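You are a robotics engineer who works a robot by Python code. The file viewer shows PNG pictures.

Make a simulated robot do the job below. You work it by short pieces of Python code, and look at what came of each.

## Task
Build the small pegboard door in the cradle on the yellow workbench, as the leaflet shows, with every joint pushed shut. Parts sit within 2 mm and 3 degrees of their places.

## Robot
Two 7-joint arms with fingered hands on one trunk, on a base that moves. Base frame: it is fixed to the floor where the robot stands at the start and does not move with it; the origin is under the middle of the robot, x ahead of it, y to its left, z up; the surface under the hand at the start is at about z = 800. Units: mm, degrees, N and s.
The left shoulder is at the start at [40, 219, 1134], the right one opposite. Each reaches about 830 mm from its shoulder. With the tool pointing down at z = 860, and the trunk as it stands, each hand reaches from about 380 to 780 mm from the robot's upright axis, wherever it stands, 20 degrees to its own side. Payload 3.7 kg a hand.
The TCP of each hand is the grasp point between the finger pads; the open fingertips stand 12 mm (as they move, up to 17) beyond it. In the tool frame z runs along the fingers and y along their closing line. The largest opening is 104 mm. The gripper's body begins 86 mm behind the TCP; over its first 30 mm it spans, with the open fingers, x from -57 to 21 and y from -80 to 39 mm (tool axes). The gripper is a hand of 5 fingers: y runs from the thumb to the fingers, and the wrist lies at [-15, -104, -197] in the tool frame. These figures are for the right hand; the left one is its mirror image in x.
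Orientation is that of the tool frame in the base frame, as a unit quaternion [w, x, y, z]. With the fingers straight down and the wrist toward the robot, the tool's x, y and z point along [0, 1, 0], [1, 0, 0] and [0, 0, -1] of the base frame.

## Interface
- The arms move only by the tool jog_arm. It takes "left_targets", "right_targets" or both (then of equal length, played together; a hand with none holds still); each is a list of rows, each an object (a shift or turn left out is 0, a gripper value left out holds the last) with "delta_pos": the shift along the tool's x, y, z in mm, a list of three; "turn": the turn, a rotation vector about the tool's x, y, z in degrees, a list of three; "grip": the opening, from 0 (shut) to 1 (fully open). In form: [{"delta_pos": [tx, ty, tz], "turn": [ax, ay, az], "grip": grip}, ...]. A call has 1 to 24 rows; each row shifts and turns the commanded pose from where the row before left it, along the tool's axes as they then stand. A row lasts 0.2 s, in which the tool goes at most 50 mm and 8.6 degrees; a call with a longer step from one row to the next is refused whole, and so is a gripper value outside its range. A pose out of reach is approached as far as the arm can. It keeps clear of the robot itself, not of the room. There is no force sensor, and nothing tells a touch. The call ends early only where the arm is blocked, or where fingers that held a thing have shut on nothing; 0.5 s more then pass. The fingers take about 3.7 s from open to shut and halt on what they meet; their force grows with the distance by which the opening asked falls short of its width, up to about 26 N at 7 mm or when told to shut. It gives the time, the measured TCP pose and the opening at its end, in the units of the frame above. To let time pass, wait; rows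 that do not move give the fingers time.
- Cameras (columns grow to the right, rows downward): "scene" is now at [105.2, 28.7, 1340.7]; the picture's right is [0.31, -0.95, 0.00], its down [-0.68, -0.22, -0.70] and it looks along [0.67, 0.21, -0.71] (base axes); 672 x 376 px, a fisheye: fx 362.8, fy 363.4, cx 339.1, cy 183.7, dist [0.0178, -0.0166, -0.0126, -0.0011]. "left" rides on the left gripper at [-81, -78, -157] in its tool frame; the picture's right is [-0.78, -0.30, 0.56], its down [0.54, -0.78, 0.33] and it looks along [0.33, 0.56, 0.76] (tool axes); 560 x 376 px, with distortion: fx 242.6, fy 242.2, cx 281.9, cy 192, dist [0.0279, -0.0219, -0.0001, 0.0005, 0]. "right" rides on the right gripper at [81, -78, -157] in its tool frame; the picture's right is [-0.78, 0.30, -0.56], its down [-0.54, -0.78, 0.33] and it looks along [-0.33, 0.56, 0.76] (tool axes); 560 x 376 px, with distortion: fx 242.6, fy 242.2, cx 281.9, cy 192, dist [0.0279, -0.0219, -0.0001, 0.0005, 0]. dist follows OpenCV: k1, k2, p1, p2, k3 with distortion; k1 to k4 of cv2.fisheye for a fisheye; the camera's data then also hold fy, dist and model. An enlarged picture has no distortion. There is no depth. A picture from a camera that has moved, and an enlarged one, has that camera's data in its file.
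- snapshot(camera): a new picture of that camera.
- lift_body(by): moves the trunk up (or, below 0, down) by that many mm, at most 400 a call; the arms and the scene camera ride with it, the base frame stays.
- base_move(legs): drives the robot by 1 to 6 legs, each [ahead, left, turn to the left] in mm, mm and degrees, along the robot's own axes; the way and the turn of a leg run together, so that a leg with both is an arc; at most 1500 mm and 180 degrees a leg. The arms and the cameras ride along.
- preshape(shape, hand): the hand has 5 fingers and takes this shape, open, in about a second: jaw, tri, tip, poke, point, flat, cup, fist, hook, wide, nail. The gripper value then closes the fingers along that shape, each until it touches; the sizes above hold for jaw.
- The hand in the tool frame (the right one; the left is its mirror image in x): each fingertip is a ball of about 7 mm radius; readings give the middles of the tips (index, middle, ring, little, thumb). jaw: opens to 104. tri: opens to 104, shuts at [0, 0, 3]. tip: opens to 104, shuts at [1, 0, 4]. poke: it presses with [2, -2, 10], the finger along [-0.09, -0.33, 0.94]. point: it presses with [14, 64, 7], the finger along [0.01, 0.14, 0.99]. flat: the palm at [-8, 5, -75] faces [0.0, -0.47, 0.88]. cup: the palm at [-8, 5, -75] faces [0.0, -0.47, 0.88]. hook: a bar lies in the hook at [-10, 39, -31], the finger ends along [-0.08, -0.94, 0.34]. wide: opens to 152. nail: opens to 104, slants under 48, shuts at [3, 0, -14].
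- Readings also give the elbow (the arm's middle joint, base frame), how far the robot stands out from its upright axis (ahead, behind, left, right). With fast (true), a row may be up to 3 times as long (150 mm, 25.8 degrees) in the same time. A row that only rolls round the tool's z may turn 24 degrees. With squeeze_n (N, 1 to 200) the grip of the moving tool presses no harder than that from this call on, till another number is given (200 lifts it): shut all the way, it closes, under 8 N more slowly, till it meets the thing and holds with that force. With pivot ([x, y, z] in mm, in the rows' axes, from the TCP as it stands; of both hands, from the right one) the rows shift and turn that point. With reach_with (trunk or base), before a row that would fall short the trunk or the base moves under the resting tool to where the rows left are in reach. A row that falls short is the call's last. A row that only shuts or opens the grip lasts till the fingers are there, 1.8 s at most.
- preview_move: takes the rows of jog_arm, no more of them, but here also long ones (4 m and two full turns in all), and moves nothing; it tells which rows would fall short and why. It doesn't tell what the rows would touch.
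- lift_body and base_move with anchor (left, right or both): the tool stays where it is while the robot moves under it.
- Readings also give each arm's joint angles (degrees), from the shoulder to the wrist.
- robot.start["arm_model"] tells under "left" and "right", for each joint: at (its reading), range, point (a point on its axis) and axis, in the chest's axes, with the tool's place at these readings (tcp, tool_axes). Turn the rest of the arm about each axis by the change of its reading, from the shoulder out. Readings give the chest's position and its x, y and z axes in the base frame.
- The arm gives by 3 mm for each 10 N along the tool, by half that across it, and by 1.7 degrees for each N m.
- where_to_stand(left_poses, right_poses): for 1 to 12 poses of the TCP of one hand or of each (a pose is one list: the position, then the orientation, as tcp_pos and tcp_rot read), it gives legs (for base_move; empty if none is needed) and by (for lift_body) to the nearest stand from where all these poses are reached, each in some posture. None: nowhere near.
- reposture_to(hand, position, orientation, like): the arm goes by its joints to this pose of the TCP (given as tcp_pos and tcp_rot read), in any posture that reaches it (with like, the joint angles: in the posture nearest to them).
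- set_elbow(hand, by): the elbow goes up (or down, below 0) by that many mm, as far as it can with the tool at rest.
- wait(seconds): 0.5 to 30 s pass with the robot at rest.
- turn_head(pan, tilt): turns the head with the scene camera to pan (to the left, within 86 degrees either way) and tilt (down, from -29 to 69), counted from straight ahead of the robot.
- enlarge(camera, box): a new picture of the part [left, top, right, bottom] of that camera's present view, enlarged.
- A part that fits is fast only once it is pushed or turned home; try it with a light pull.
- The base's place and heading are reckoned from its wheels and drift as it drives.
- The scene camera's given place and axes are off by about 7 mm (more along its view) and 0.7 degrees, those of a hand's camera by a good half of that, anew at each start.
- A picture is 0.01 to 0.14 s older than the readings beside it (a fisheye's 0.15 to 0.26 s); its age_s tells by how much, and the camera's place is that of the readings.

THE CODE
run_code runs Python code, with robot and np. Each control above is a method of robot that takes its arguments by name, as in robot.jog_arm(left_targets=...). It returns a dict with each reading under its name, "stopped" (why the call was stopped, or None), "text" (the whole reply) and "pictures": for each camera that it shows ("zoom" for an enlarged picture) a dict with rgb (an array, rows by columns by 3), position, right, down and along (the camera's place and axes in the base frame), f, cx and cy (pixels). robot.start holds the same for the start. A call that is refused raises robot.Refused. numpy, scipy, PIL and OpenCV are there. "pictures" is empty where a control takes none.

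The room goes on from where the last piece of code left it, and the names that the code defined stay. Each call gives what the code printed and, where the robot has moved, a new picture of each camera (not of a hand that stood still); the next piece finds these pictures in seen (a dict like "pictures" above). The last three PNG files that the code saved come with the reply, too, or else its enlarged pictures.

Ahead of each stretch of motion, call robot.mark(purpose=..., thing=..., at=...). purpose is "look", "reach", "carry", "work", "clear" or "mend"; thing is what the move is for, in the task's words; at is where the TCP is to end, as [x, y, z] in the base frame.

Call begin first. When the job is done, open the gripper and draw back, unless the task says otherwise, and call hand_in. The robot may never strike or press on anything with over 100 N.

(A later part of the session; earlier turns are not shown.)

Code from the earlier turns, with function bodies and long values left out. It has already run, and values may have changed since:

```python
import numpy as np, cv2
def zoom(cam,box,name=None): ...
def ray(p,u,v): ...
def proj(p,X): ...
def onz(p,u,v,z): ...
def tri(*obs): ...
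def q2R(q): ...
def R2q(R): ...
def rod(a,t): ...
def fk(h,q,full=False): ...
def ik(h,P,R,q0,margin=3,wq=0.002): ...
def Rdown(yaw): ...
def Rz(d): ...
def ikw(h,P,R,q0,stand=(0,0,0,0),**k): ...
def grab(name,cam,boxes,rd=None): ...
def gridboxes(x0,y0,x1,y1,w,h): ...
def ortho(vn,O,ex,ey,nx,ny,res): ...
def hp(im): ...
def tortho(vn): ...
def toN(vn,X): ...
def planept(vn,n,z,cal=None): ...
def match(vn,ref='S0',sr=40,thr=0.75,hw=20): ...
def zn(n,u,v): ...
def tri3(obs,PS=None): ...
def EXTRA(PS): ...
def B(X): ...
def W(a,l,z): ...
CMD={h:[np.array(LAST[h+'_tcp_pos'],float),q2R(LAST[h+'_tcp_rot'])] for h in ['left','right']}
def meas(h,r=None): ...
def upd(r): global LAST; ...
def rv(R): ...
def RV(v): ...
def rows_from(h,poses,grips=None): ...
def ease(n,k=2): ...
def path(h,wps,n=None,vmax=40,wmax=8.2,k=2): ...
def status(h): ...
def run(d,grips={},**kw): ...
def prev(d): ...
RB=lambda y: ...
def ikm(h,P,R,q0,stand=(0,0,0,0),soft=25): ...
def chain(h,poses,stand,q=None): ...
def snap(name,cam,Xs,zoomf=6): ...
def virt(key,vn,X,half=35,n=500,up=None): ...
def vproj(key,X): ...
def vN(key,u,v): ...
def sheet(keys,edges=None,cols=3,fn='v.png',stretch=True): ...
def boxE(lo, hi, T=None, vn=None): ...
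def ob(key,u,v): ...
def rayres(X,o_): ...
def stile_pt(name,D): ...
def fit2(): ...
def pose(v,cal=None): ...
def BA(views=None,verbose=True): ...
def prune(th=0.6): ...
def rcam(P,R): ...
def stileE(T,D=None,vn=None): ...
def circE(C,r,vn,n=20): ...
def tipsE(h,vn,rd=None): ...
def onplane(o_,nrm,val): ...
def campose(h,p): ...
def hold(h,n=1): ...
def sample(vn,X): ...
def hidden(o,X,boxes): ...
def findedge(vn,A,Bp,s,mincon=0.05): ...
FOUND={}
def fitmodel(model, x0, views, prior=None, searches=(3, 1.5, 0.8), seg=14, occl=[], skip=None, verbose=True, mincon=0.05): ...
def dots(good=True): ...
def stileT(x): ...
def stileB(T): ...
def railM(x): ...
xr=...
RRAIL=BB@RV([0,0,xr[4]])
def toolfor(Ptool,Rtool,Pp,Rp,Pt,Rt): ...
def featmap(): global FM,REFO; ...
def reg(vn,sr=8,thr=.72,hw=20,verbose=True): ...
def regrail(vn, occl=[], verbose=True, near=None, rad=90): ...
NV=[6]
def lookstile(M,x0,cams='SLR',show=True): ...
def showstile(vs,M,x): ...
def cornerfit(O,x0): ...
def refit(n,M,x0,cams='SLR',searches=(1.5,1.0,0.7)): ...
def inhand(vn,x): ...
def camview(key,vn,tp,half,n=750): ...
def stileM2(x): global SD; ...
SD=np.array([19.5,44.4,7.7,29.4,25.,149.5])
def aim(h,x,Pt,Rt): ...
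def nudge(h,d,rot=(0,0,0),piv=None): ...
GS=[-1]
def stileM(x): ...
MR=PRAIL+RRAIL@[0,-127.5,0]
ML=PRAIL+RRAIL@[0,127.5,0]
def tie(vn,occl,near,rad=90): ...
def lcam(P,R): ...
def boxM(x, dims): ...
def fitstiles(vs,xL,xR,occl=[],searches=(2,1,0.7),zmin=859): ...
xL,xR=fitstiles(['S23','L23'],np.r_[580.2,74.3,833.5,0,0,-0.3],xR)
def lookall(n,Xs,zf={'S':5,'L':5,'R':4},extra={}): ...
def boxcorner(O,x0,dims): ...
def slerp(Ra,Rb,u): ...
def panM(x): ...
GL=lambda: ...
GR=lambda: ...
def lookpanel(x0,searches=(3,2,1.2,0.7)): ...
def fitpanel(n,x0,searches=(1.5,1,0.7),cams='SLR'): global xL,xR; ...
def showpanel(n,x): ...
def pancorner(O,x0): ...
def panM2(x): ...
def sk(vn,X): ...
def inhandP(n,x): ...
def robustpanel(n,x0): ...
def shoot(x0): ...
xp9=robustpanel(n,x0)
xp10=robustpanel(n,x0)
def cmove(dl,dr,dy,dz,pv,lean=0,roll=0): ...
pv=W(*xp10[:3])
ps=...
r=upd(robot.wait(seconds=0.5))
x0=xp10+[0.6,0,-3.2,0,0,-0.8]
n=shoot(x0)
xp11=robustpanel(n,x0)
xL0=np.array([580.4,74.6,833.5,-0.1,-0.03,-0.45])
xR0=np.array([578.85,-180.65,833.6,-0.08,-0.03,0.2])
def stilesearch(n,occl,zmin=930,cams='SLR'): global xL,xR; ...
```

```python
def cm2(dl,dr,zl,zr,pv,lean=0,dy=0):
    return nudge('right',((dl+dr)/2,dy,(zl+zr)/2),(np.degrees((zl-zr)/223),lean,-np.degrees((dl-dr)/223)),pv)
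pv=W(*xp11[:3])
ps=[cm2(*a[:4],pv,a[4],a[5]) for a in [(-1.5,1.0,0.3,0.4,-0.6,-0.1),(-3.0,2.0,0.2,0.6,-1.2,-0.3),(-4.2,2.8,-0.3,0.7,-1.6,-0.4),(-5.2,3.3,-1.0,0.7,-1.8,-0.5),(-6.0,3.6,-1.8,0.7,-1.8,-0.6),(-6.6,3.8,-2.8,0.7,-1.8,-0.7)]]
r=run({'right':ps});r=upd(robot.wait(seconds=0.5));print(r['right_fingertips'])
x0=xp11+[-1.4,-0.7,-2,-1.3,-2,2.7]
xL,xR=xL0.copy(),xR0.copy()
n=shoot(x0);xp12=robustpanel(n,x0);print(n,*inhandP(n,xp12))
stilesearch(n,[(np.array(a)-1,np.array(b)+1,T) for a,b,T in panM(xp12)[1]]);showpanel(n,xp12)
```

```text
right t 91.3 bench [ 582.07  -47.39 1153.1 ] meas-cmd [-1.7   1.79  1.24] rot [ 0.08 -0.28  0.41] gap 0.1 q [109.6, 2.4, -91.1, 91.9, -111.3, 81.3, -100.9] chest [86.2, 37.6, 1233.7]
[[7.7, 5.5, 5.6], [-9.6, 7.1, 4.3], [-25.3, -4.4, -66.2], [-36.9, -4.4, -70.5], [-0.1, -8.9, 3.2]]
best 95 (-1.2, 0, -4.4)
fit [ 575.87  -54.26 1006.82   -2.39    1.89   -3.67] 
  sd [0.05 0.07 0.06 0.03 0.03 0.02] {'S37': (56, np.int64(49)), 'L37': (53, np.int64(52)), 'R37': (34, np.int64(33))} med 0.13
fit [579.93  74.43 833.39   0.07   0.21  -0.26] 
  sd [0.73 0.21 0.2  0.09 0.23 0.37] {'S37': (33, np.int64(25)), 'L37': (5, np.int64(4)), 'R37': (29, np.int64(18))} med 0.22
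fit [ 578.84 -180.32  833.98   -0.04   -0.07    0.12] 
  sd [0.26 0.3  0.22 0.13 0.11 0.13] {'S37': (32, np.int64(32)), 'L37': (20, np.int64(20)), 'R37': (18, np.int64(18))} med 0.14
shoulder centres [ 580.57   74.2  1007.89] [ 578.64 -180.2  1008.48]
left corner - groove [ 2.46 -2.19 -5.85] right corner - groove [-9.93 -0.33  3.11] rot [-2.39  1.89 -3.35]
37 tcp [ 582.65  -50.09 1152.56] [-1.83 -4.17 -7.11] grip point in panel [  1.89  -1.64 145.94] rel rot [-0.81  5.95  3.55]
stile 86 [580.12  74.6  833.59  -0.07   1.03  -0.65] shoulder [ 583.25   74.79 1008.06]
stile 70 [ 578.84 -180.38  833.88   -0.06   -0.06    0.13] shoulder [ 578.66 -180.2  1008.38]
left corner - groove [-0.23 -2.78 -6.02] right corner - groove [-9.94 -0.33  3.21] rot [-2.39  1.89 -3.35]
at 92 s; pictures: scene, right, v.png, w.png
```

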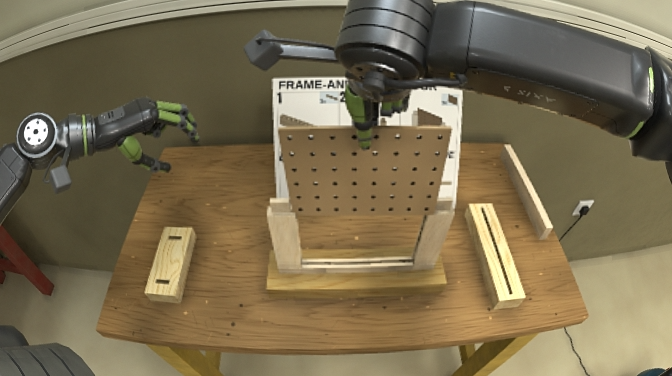

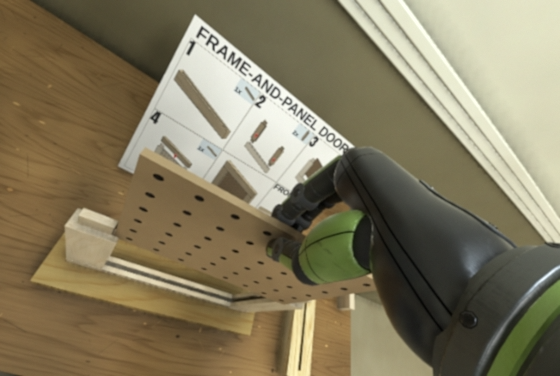

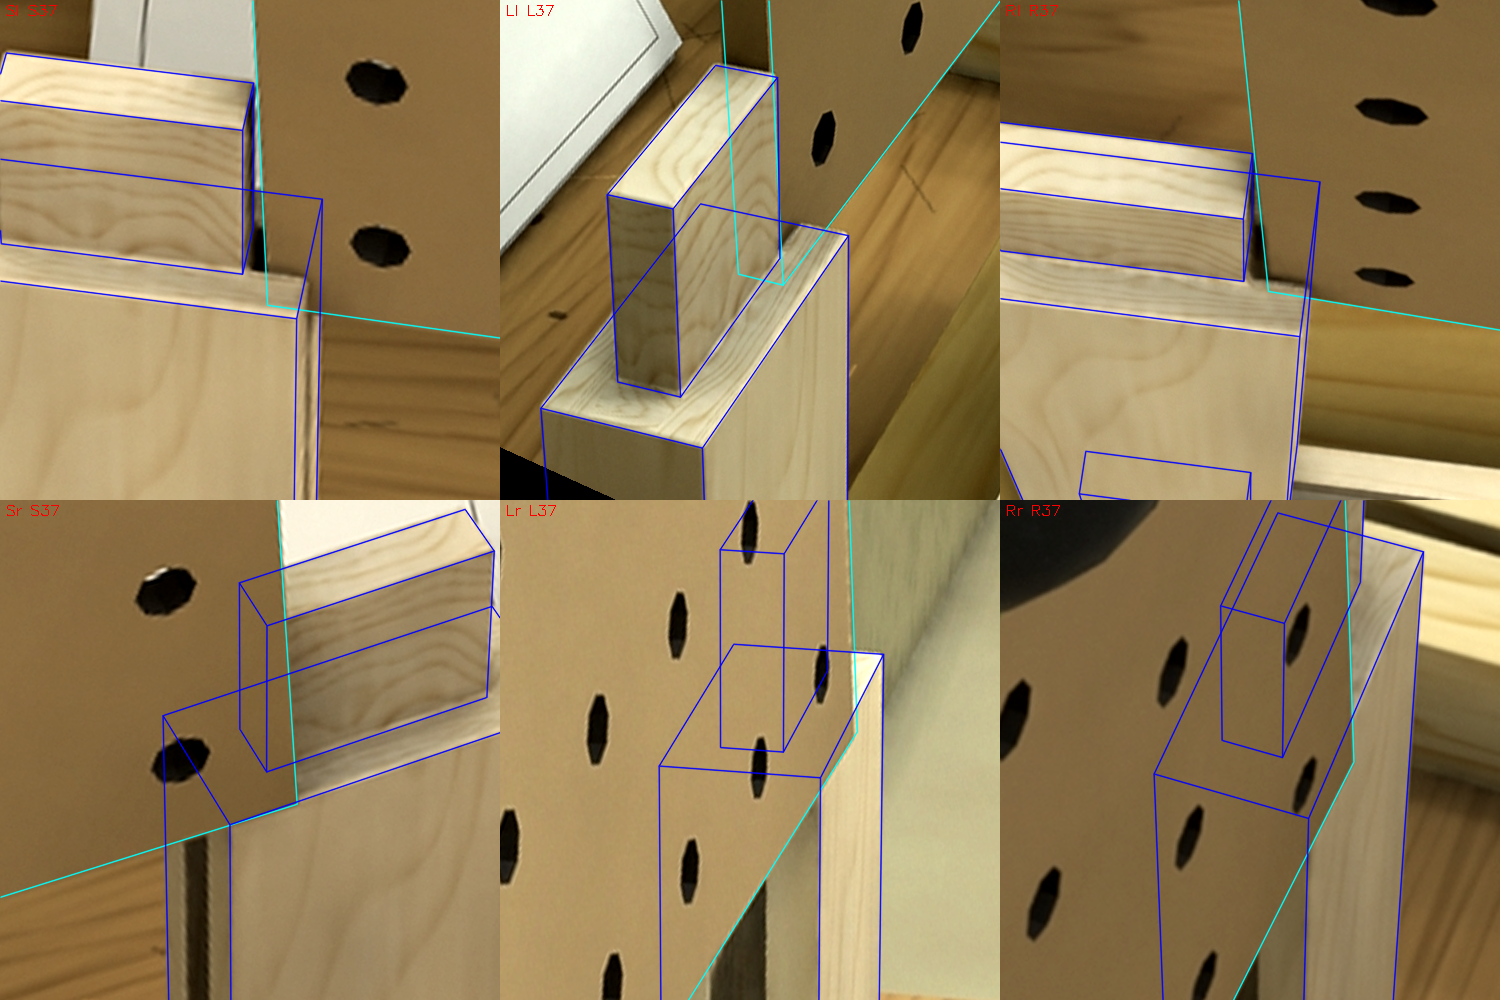

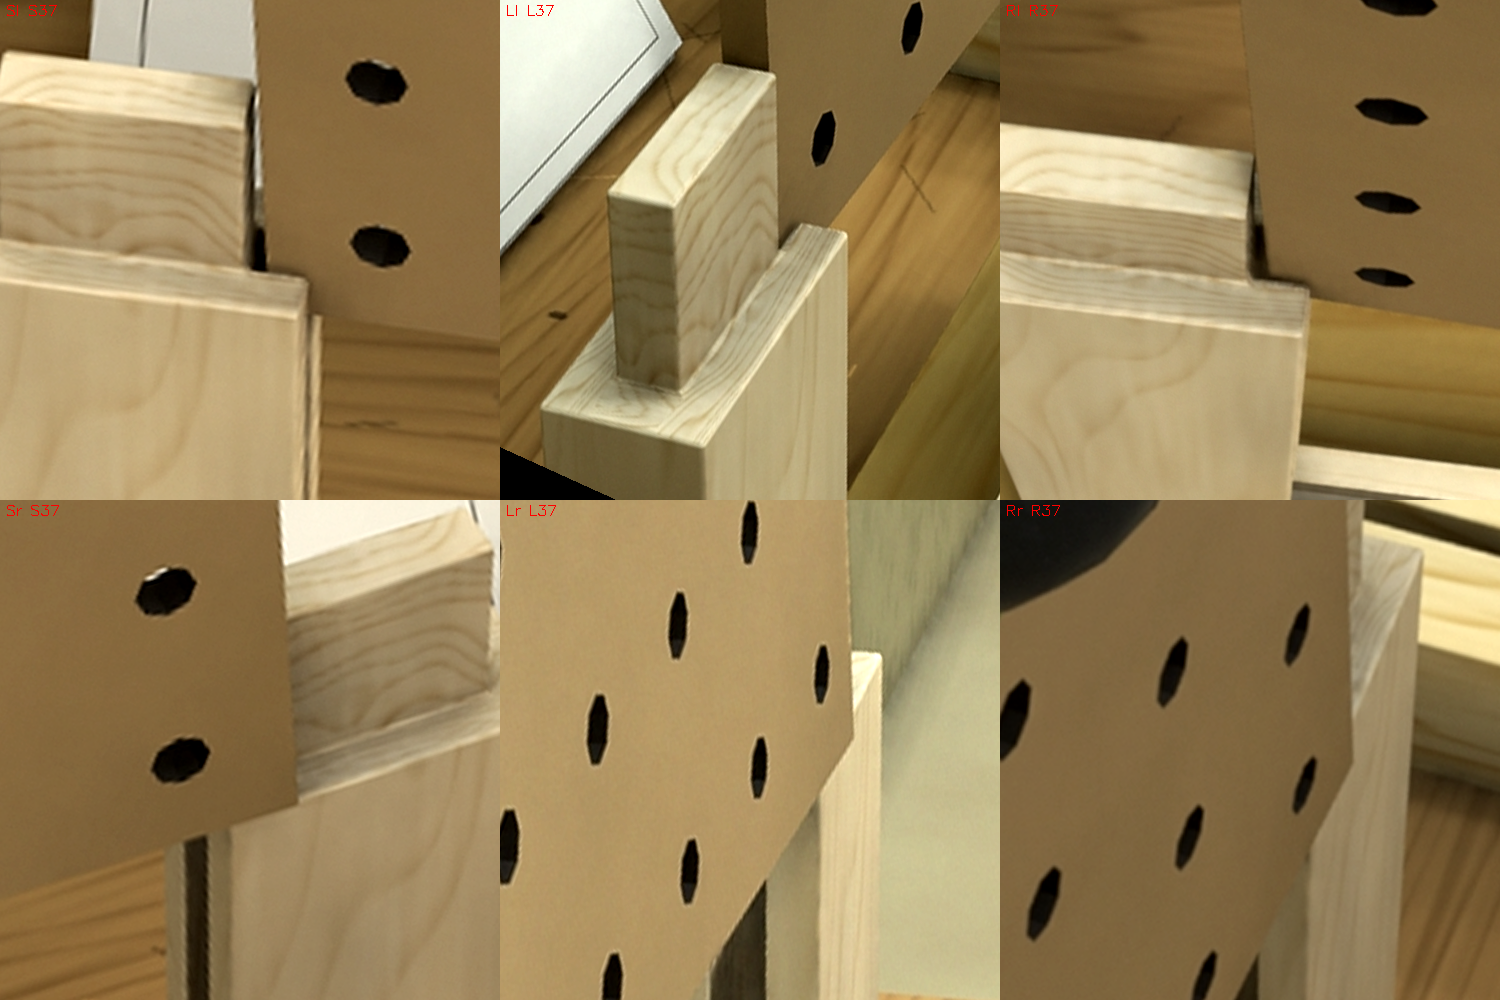

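```python
pv=W(*xp12[:3])
ps=[cm2(*a[:4],pv,a[4],a[5]) for a in [(0,2.0,-0.2,-0.8,0,0.9),(0,5.0,-0.4,-2.0,0.1,1.1),(0,6.8,-0.6,-3.6,0.2,1.1),(0,8.2,-0.8,-4.5,0.3,1.1),(0,9.5,-1.0,-5.0,0.3,1.1),(0,10.7,-1.2,-5.3,0.3,1.1),(0,11.9,-1.4,-5.6,0.2,1.1),(0,13.1,-1.7,-6.0,0.1,1.1),(0,14.2,-2.0,-6.5,0,1.1)]]
r=run({'right':ps});r=upd(robot.wait(seconds=0.5));print(r['right_fingertips'])
x0=xp12+[6.4,1,-4,1.1,0,3.3]
n=shoot(x0);xp13=robustpanel(n,x0);print(n,*inhandP(n,xp13))
stilesearch(n,[(np.array(a)-1,np.array(b)+1,T) for a,b,T in panM(xp13)[1]]);showpanel(n,xp13)
```

```text
right t 93.7 bench [ 590.1   -49.61 1148.8 ] meas-cmd [-0.52  0.91  1.11] rot [-0.3  -0.1  -0.28] gap 0.1 q [108.4, 3.5, -90.9, 91.2, -111.6, 78.2, -104.6] chest [86.0, 37.7, 1233.7]
[[9.6, 5.0, 5.3], [-9.6, 6.3, 4.2], [-25.3, -4.4, -66.2], [-36.9, -4.4, -70.5], [-0.1, -8.9, 3.2]]
best 92 (0, 0, -2.2)
fit [ 579.32  -58.15 1003.81   -3.62    3.43   -2.65] 
  sd [0.05 0.07 0.06 0.03 0.03 0.02] {'S38': (53, np.int64(49)), 'L38': (54, np.int64(51)), 'R38': (35, np.int64(27))} med 0.1
fit [580.4   74.63 833.79  -0.04   1.26  -0.56] 
  sd [0.25 0.15 0.11 0.06 0.09 0.16] {'S38': (42, np.int64(40)), 'L38': (26, np.int64(26)), 'R38': (38, np.int64(34))} med 0.18
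fit [ 578.8  -178.15  833.72    0.74    0.1    -0.7 ] 
  sd [0.3  0.55 0.33 0.23 0.13 0.14] {'S38': (16, np.int64(16)), 'L38': (24, np.int64(19)), 'R38': (19, np.int64(10))} med 0.15
shoulder centres [ 584.22   74.74 1008.25] [ 579.09 -180.39 1008.21]
left corner - groove [  0.13  -6.63 -11.64] right corner - groove [-4.81 -4.02  2.8 ] rot [-3.62  3.43 -2.32]
38 tcp [ 590.04  -51.27 1149.17] [-0.94 -4.09 -3.99] grip point in panel [  1.9   -2.04 145.89] rel rot [-2.9  7.4  1.5]
stile 100 [580.24  74.66 833.72  -0.03   1.32  -0.58] shoulder [ 584.26   74.72 1008.18]
stile 85 [ 579.03 -180.31  833.8     1.29    0.39   -0.24] shoulder [ 580.21 -184.25 1008.25]
left corner - groove [  0.1   -6.61 -11.56] right corner - groove [-5.92 -0.16  2.76] rot [-3.62  3.43 -2.32]
at 94 s; pictures: scene, right, v.png, w.png
```

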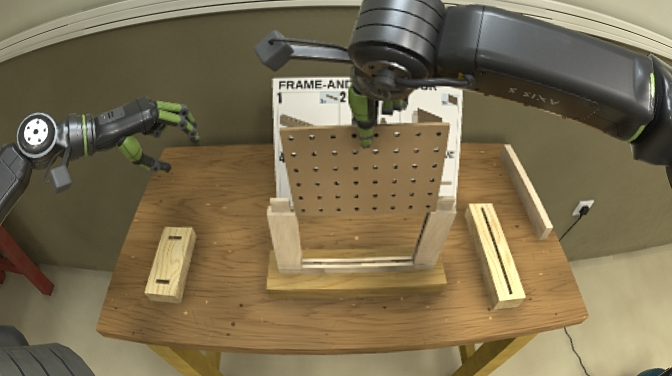

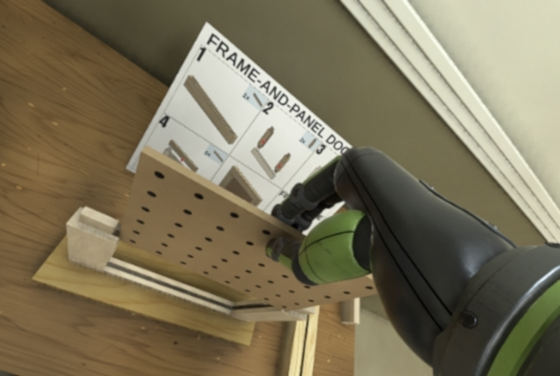

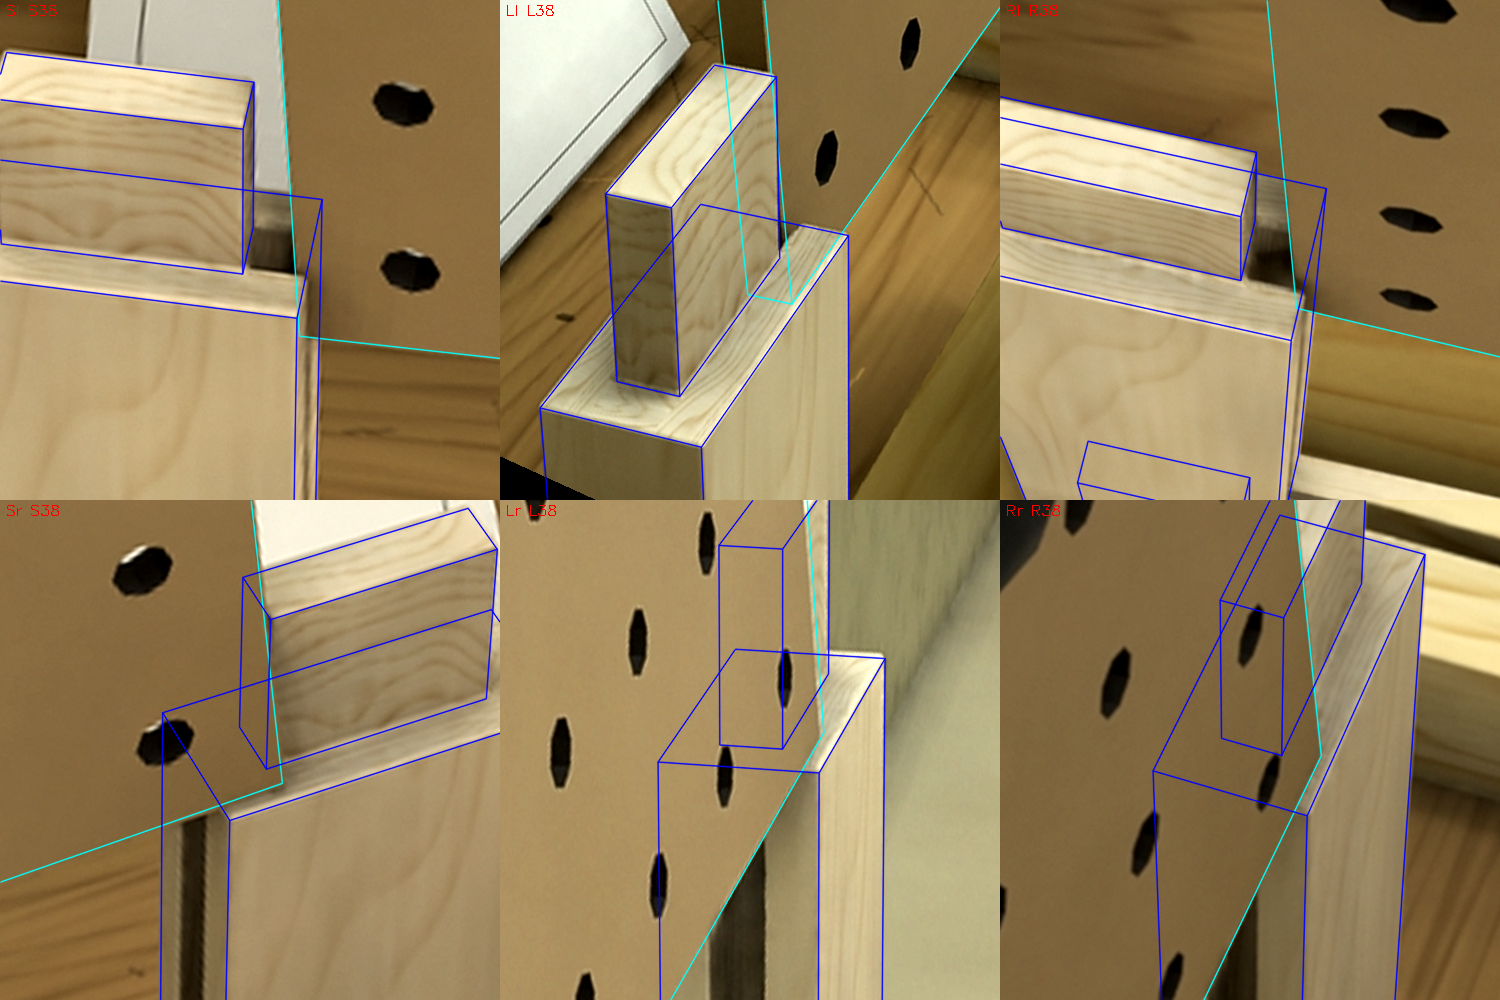

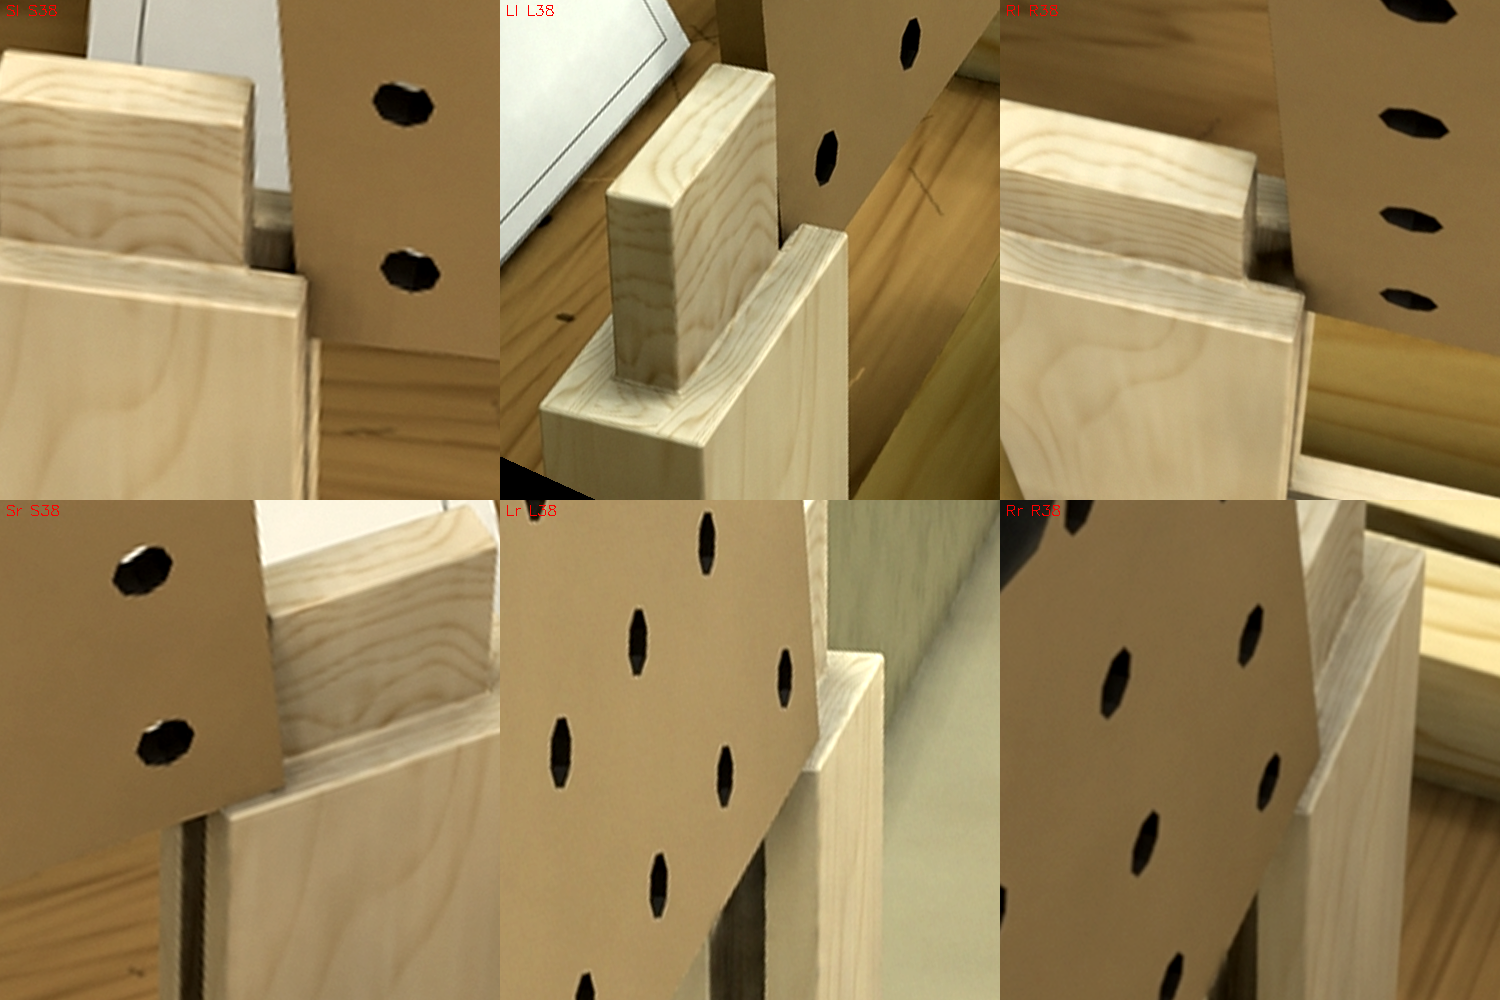

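```python
pv=W(*xp13[:3])
ps=[cm2(*a[:4],pv,a[4],a[5]) for a in [(-0.5,-0.5,1.2,1.2,0,0.8),(-1,-1,2.6,2.6,0,1.8),(-1.2,-1.2,3.7,3.7,0,2.6)]]
robot.mark(purpose='mend',thing="free the panel's right corner",at=[float(x) for x in ps[-1][0]])
r=run({'right':ps});r=upd(robot.wait(seconds=0.5));print(r['right_fingertips'])
def stilesearch(n,occl,zmin=930,cams='SLR'):
    global xL,xR
    vs=[c+str(n) for c in cams];out=[]
    for g,x0 in ((-1,xL0),(1,xR0)):
        GS[0]=g;best=None
        for dl,da in ((0,0),(0.6,0),(-0.6,0),(1.2,0),(-1.2,0),(0,0.7*g),(0.9,0.7*g),(-0.9,0.7*g)):
            x=fitmodel(stileM,x0+[-0.3*dl,0.3*da,0,da,dl,0],vs,prior=[.4,.5,.3,1,1,1.5],occl=railM(xr)[1]+occl+(stileB(stileT(out[0])) if out else []),searches=(1.5,1,0.7),skip=lambda vn,X:X[2]<zmin,verbose=False)
            sc=sum(f[1] for vn in vs for f in FOUND[vn])
            if best is None or sc>best[0]: best=(sc,x)
        out.append(best[1]);print('stile',best[0],best[1],'shoulder',B(stileT(best[1])[0]))
    xL,xR=out
def measure(x0):
    n=shoot(x0);x=robustpanel(n,x0);print(n,*inhandP(n,x))
    stilesearch(n,[(np.array(a)-1,np.array(b)+1,T) for a,b,T in panM(x)[1]]);showpanel(n,x);return x
xp14=measure(xp13+[1,4.5,3.7,0.8,-0.8,1.5])
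```

```text
right t 95.1 bench [ 588.7   -47.92 1149.8 ] meas-cmd [-0.73 -0.   -1.59] rot [ 0.12 -0.36  0.15] gap 0.1 q [108.5, 3.6, -90.7, 91.6, -111.6, 78.0, -104.5] chest [86.2, 37.5, 1233.7]
[[9.6, 5.0, 5.3], [-9.6, 6.3, 4.2], [-25.3, -4.4, -66.2], [-36.9, -4.4, -70.5], [-0.1, -8.9, 3.2]]
best 96 (0, 0, 0)
fit [ 580.85  -52.78 1005.29   -2.35    2.34   -1.24] 
  sd [0.05 0.07 0.06 0.03 0.03 0.02] {'S39': (54, np.int64(49)), 'L39': (54, np.int64(52)), 'R39': (33, np.int64(30))} med 0.13
fit [580.43  74.51 833.55  -0.15   1.05  -0.64] 
  sd [0.24 0.16 0.12 0.07 0.08 0.16] {'S39': (37, np.int64(34)), 'L39': (25, np.int64(25)), 'R39': (32, np.int64(29))} med 0.14
fit [ 579.42 -182.52  833.04    0.41    0.15   -0.83] 
  sd [0.21 0.36 0.15 0.15 0.09 0.11] {'S39': (24, np.int64(21)), 'L39': (30, np.int64(28)), 'R39': (27, np.int64(24))} med 0.14
shoulder centres [ 583.63   74.95 1008.02] [ 579.85 -183.78 1007.53]
left corner - groove [-0.37 -1.25 -7.35] right corner - groove [-1.41  4.52  2.38] rot [-2.35  2.34 -0.92]
39 tcp [ 588.96  -49.   1150.76] [-0.58 -4.34 -3.53] grip point in panel [  2.14  -2.08 145.72] rel rot [-1.89  6.62  2.39]
stile 90 [580.35  74.45 833.53  -0.18   1.08  -0.67] shoulder [ 583.63   74.97 1008.  ]
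stile 99 [ 578.94 -180.6   833.69   -0.08    0.01   -0.71] shoulder [ 578.96 -180.35 1008.19]
left corner - groove [-0.37 -1.27 -7.34] right corner - groove [-0.53  1.1   1.72] rot [-2.35  2.34 -0.92]
at 96 s; pictures: scene, v.png, w.png
```

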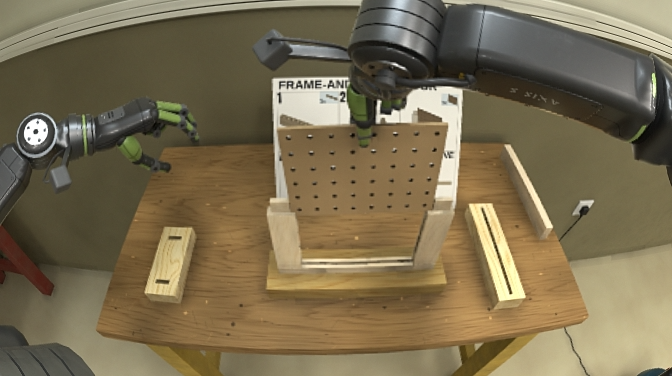

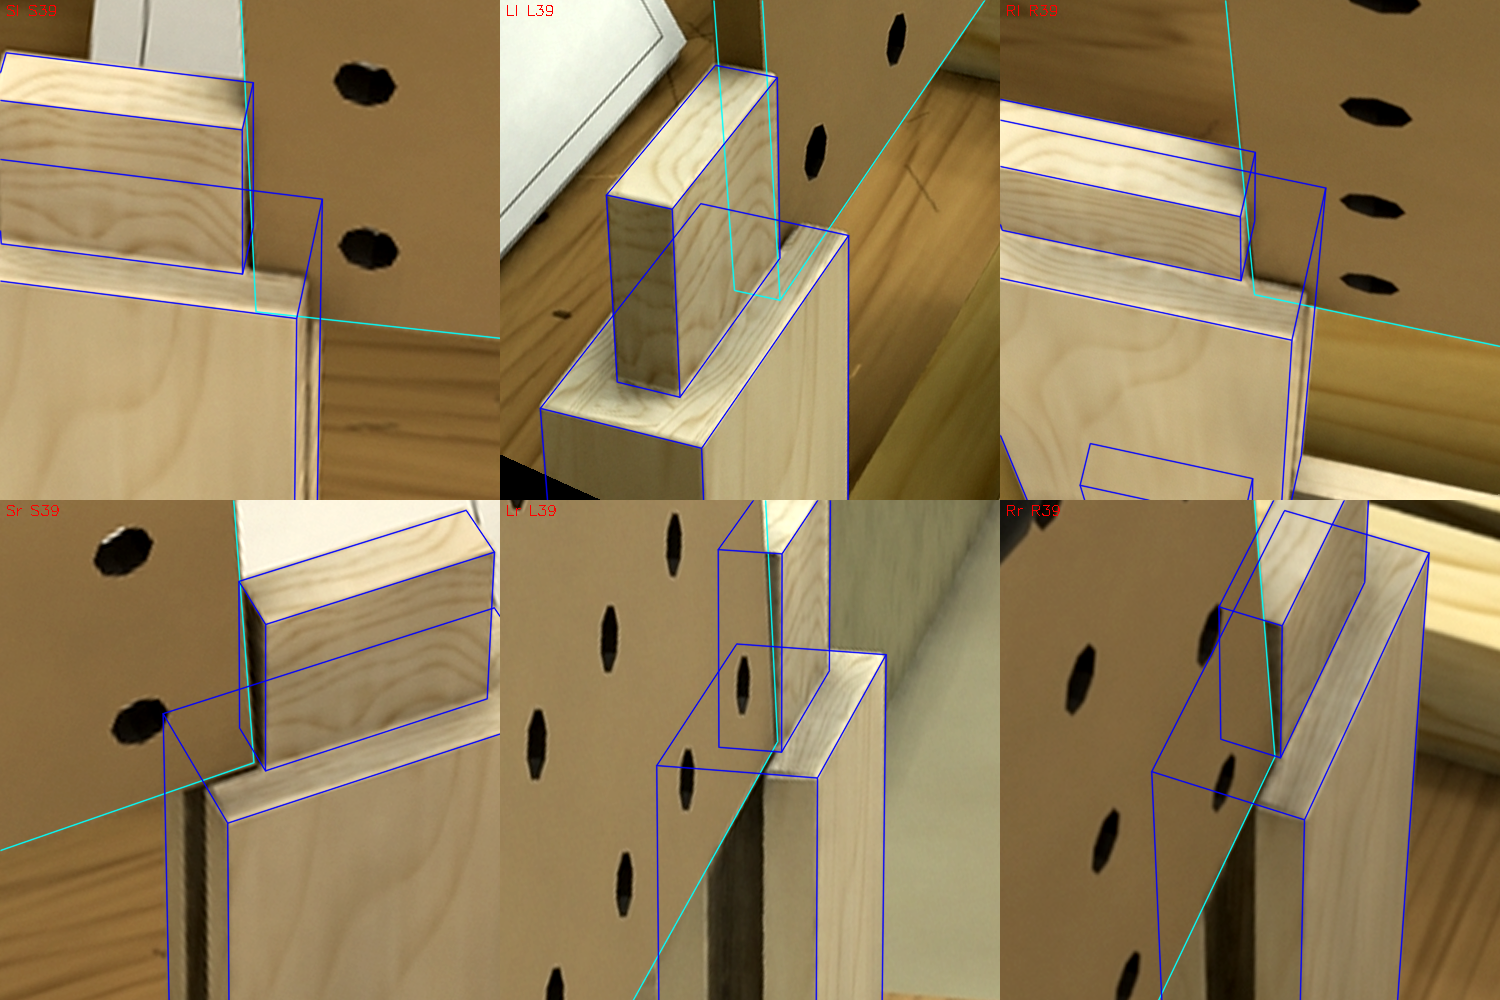

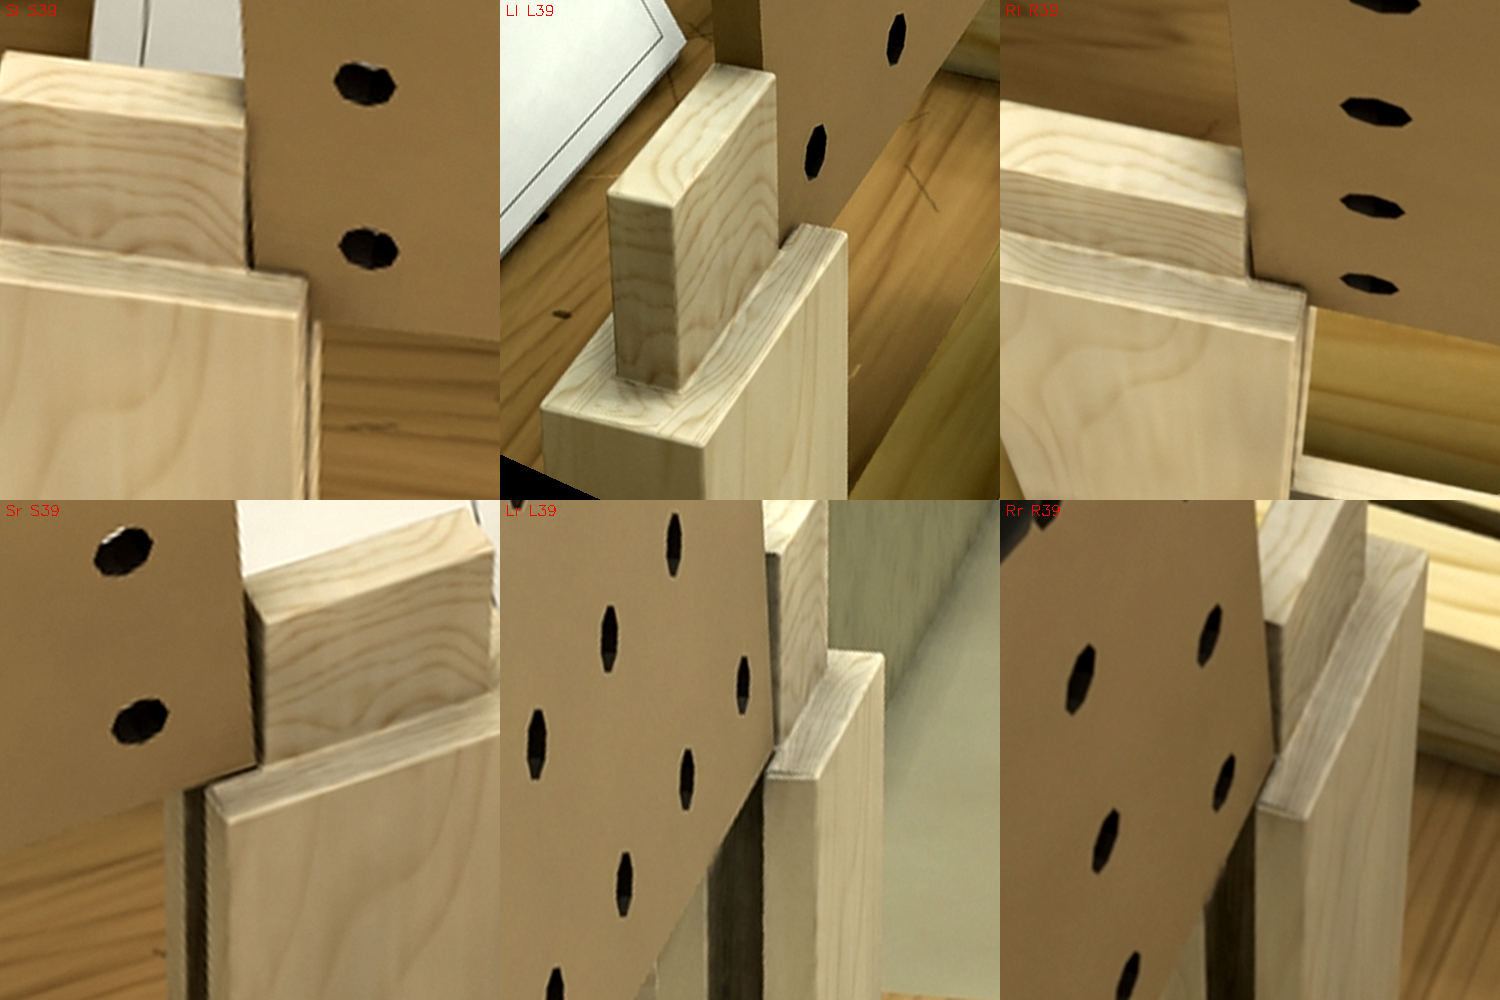

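```python
pv=W(*xp14[:3])
ps=[cm2(*a[:4],pv,a[4],a[5]) for a in [(0.1,0.3,-0.8,-2.2,0,0),(0.1,0.7,-1.6,-4.6,0,0),(0.1,1.0,-2.2,-7,0,0)]]
robot.mark(purpose='carry',thing='pegboard panel into the grooves',at=[float(x) for x in ps[-1][0]])
r=run({'right':ps});r=upd(robot.wait(seconds=0.5));print(r['right_fingertips'])
xp15=measure(xp14+[0.4,0,-4,1.2,0,0.2])
```

```text
right t 96.6 bench [ 587.96  -51.38 1147.1 ] meas-cmd [-2.   -0.35  0.24] rot [-0.16 -0.15  0.11] gap 0.1 q [107.8, 4.6, -90.7, 92.3, -111.9, 77.1, -104.3] chest [86.3, 37.4, 1233.7]
[[9.6, 5.0, 5.3], [-9.6, 6.3, 4.2], [-25.3, -4.4, -66.2], [-36.9, -4.4, -70.5], [-0.1, -8.9, 3.2]]
best 89 (0, 0, 0)
fit [ 580.9   -52.24 1001.3    -0.83    2.49   -1.12] 
  sd [0.06 0.08 0.06 0.04 0.03 0.03] {'S40': (53, np.int64(49)), 'L40': (51, np.int64(48)), 'R40': (27, np.int64(24))} med 0.14
fit [580.53  74.61 833.59  -0.14   1.02  -0.59] 
  sd [0.25 0.17 0.12 0.07 0.09 0.16] {'S40': (36, np.int64(36)), 'L40': (24, np.int64(24)), 'R40': (32, np.int64(22))} med 0.16
fit [ 579.03 -180.67  833.89   -0.13   -0.07   -0.9 ] 
  sd [0.21 0.28 0.14 0.11 0.08 0.12] {'S40': (37, np.int64(36)), 'L40': (33, np.int64(24)), 'R40': (32, np.int64(28))} med 0.16
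shoulder centres [ 583.64   75.01 1008.06] [ 578.82 -180.27 1008.39]
left corner - groove [-0.51 -0.69 -8.42] right corner - groove [-0.16  1.46 -5.44] rot [-0.83  2.49 -0.79]
40 tcp [ 588.85  -52.39 1146.98] [ 0.39 -4.24 -3.51] grip point in panel [  1.64  -2.15 145.88] rel rot [-1.33  6.7   2.42]
stile 85 [580.4   74.56 833.56  -0.16   1.07  -0.59] shoulder [ 583.66   75.02 1008.02]
stile 90 [ 578.88 -180.6   833.81   -0.1    -0.01   -0.91] shoulder [ 578.86 -180.3  1008.31]
left corner - groove [-0.53 -0.7  -8.39] right corner - groove [-0.2   1.49 -5.36] rot [-0.83  2.49 -0.79]
at 97 s; pictures: scene, right, v.png, w.png
```

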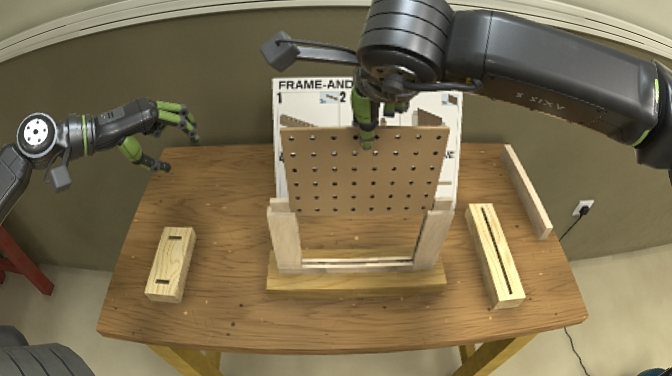

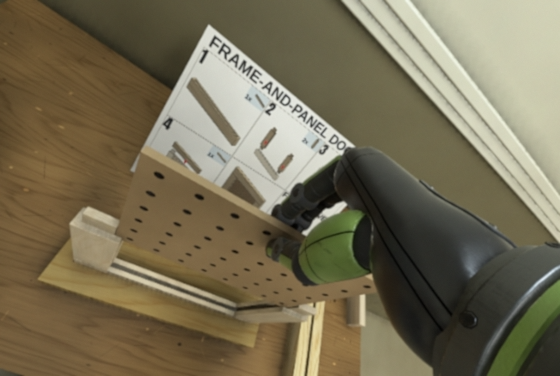

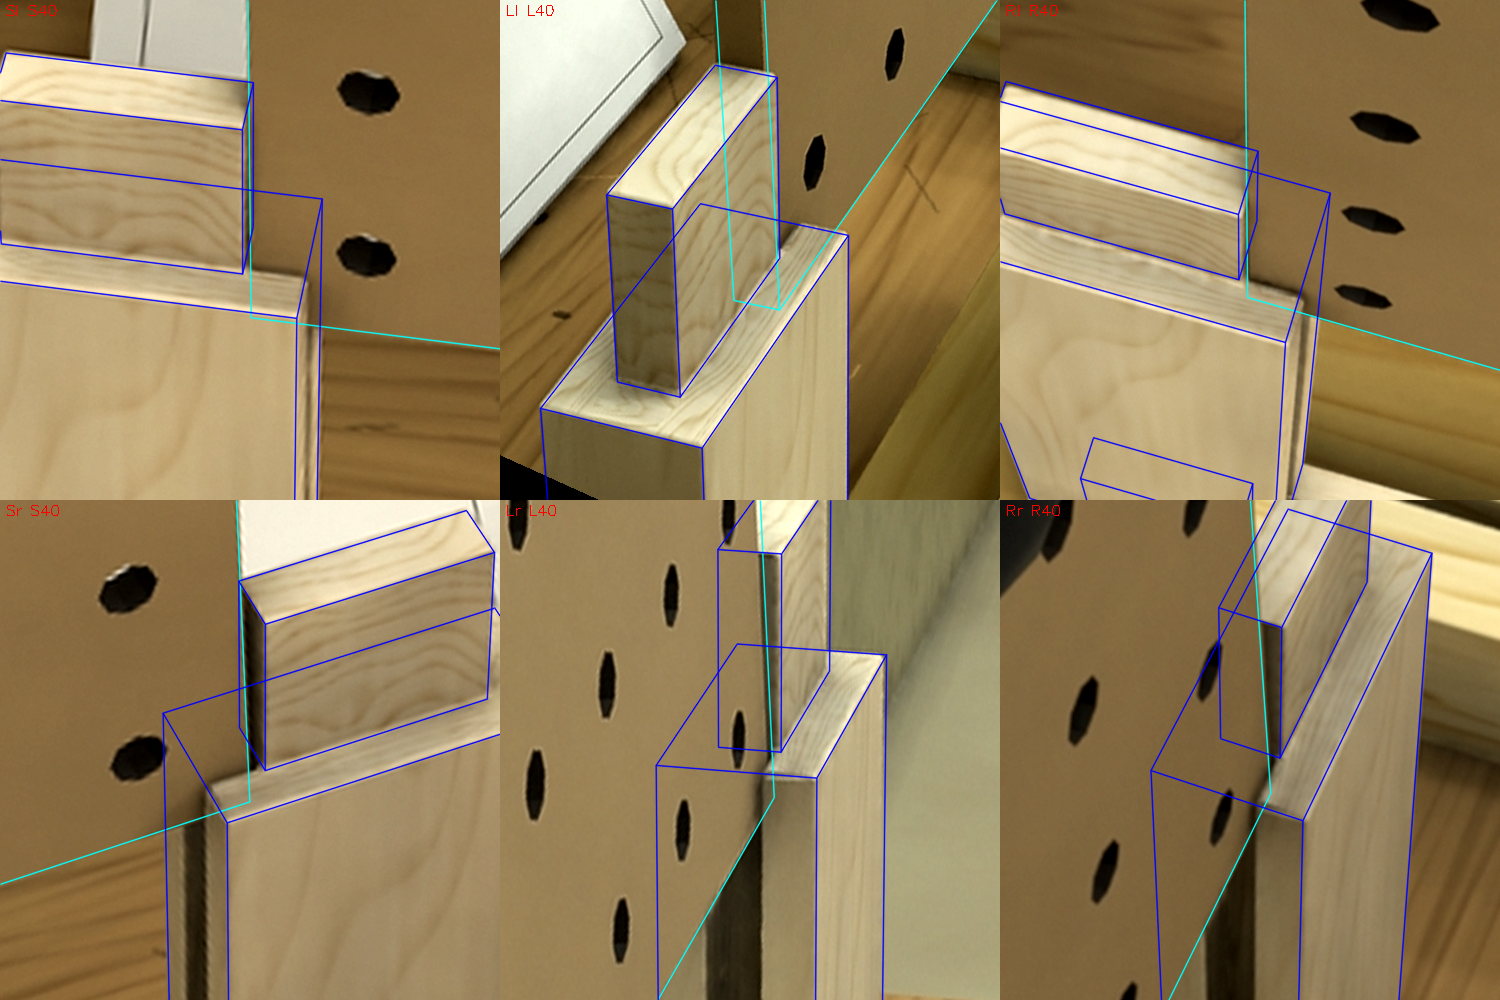

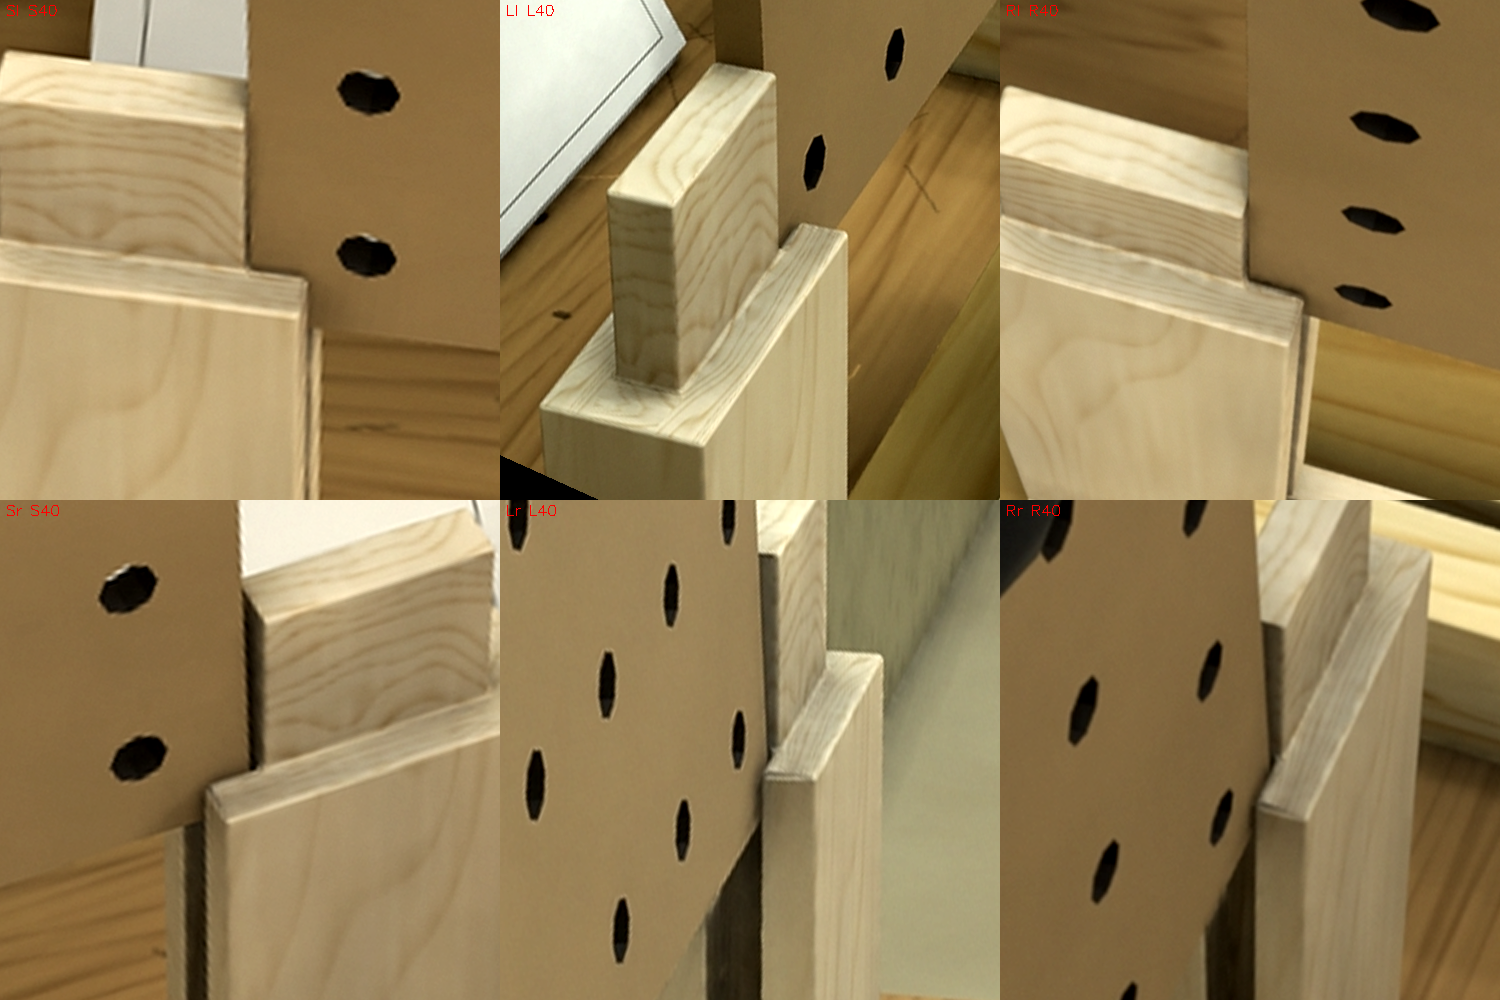

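```python
Pt,Rt=aim('right',xp15,W(579.6,-52.8,1001.3),RRAIL@RV([-0.2,0.1,0.2]))
Pc,Rc=CMD['right']
zs=[2,6,12,21,33,47,61,75,89,103,116,127,135,140,143,145.3]
us=[0.35,0.7,1]+[1]*13
ps=[(Pc+(Pt-Pc)*u-[0,0,d],slerp(Rc,Rt,u)) for u,d in zip(us,zs)]
robot.mark(purpose='carry',thing='pegboard panel down the grooves',at=[float(x) for x in ps[-1][0]])
r=prev({'right':ps})
if 'every row is in reach' in r['text']:
    r=run({'right':ps[:7]})
    P,R=meas('right')
    if abs((P-CMD['right'][0])[2])<3 and not r['stopped']:
        r=run({'right':ps[7:]})
    r=upd(robot.wait(seconds=0.5));print(r['right_fingertips']);status('right')
def measure2(x0,hand=True):
    NV[0]+=1;n=NV[0];T=panM(x0)[1][0][2];P,R=meas('right')
    for c,cam in (('S','scene'),('L','left'),('R','right')):
        vn=c+str(n)
        snap(vn,cam,[GL()+[0,0,5],GR()+[0,0,5],ML+W(0,-25,10),MR+W(0,25,10)],6 if c=='S' else 4)
        snap(vn,cam,{'S':[ML+W(0,120,-55),MR+W(0,110,60)],'L':[ML+W(100,0,-55),ML+W(20,120,-55)],'R':[ML+W(-90,-40,-55),MR+W(-90,60,-55)]}[c],3)
        reg(vn,verbose=False)
    def sk(vn,X):
        t=R.T@(X-P);return hand and ((t[2]<0 and -70<t[0]<30) or (vn[0]=='R' and t[0]<-60 and t[2]<110))
    vs=[c+str(n) for c in 'SLR']
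    x=fitmodel(panM,x0,vs,prior=[2,2,5,1,1,1],searches=(3,2,1.2,0.7),skip=sk,occl=stileB(stileT(xL0))+stileB(stileT(xR0))+railM(xr)[1])
    stilesearch(n,[(np.array(a)-.5,np.array(b)+.5,T) for a,b,T in panM(x)[1]],zmin=860,cams='SL')
    ks=[]
    for k,vn,X in [('a','S',GL()),('b','S',GR()),('c','L',GL()),('d','S',ML+W(0,-25,0)),('e','S',MR+W(0,25,0)),('f','R',ML+W(0,-30,0))]: virt(k,vn+str(n),X,35);ks.append(k)
    sheet(ks,[(lambda vn:boxE(*panM(x)[1][0],vn),(0,255,255)),(lambda vn:stileE(stileT(xL),SD,vn)+stileE(stileT(xR),SD,vn),(0,0,255))]);sheet(ks,fn='w.png')
    return x
xp16=measure2(np.r_[579.6,-52.8,meas('right')[0][2]-146,0,0,-0.33])
```

```text
every row is in reach
right fingertips at the last pose, as now bent (base frame): [[567.0, 163.0, 998.0], [574.0, 145.0, 999.0], [562.0, 123.0, 1067.0], [564.0, 111.0, 1071.0], [557.0, 150.0, 998.0]]
right t 98.9 bench [ 580.55  -53.55 1086.7 ] meas-cmd [-2.03 -0.48  0.58] rot [-0.03 -0.25  0.37] gap 0.1 q [102.3, 6.7, -95.9, 99.3, -122.0, 72.9, -96.8] chest [86.4, 37.5, 1233.7]
right t 101.2 bench [ 582.67  -53.58 1003.9 ] meas-cmd [ 0.09 -0.51  2.08] rot [-0.03 -0.25  0.37] gap 0.1 q [94.2, 5.4, -103.0, 98.8, -132.8, 68.9, -90.9] chest [86.2, 37.4, 1233.7]
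[[9.6, 5.0, 5.3], [-9.6, 6.3, 4.2], [-25.3, -4.4, -66.2], [-36.9, -4.4, -70.5], [-0.1, -8.9, 3.2]]
right t 101.7 bench [ 582.51  -53.42 1003.8 ] meas-cmd [-0.07 -0.35  1.98] rot [-0.1  -0.16  0.37] gap 0.1 q [94.2, 5.4, -103.0, 98.9, -132.8, 69.0, -90.9] chest [86.2, 37.4, 1233.7]
fit [579.76 -55.18 856.91  -0.96   0.3   -0.35] 
  sd [0.22 0.39 0.23 0.15 0.07 0.12] {'S41': (15, np.int64(15)), 'L41': (15, np.int64(14)), 'R41': (7, np.int64(7))} med 0.07
stile 89 [580.91  74.69 833.37  -0.03   0.09  -0.36] shoulder [ 581.17   74.8  1007.87]
stile 38 [ 579.51 -180.63  833.6    -0.06    0.12   -0.92] shoulder [ 579.87 -180.45 1008.1 ]
at 102 s; pictures: scene, right, v.png, w.png
```

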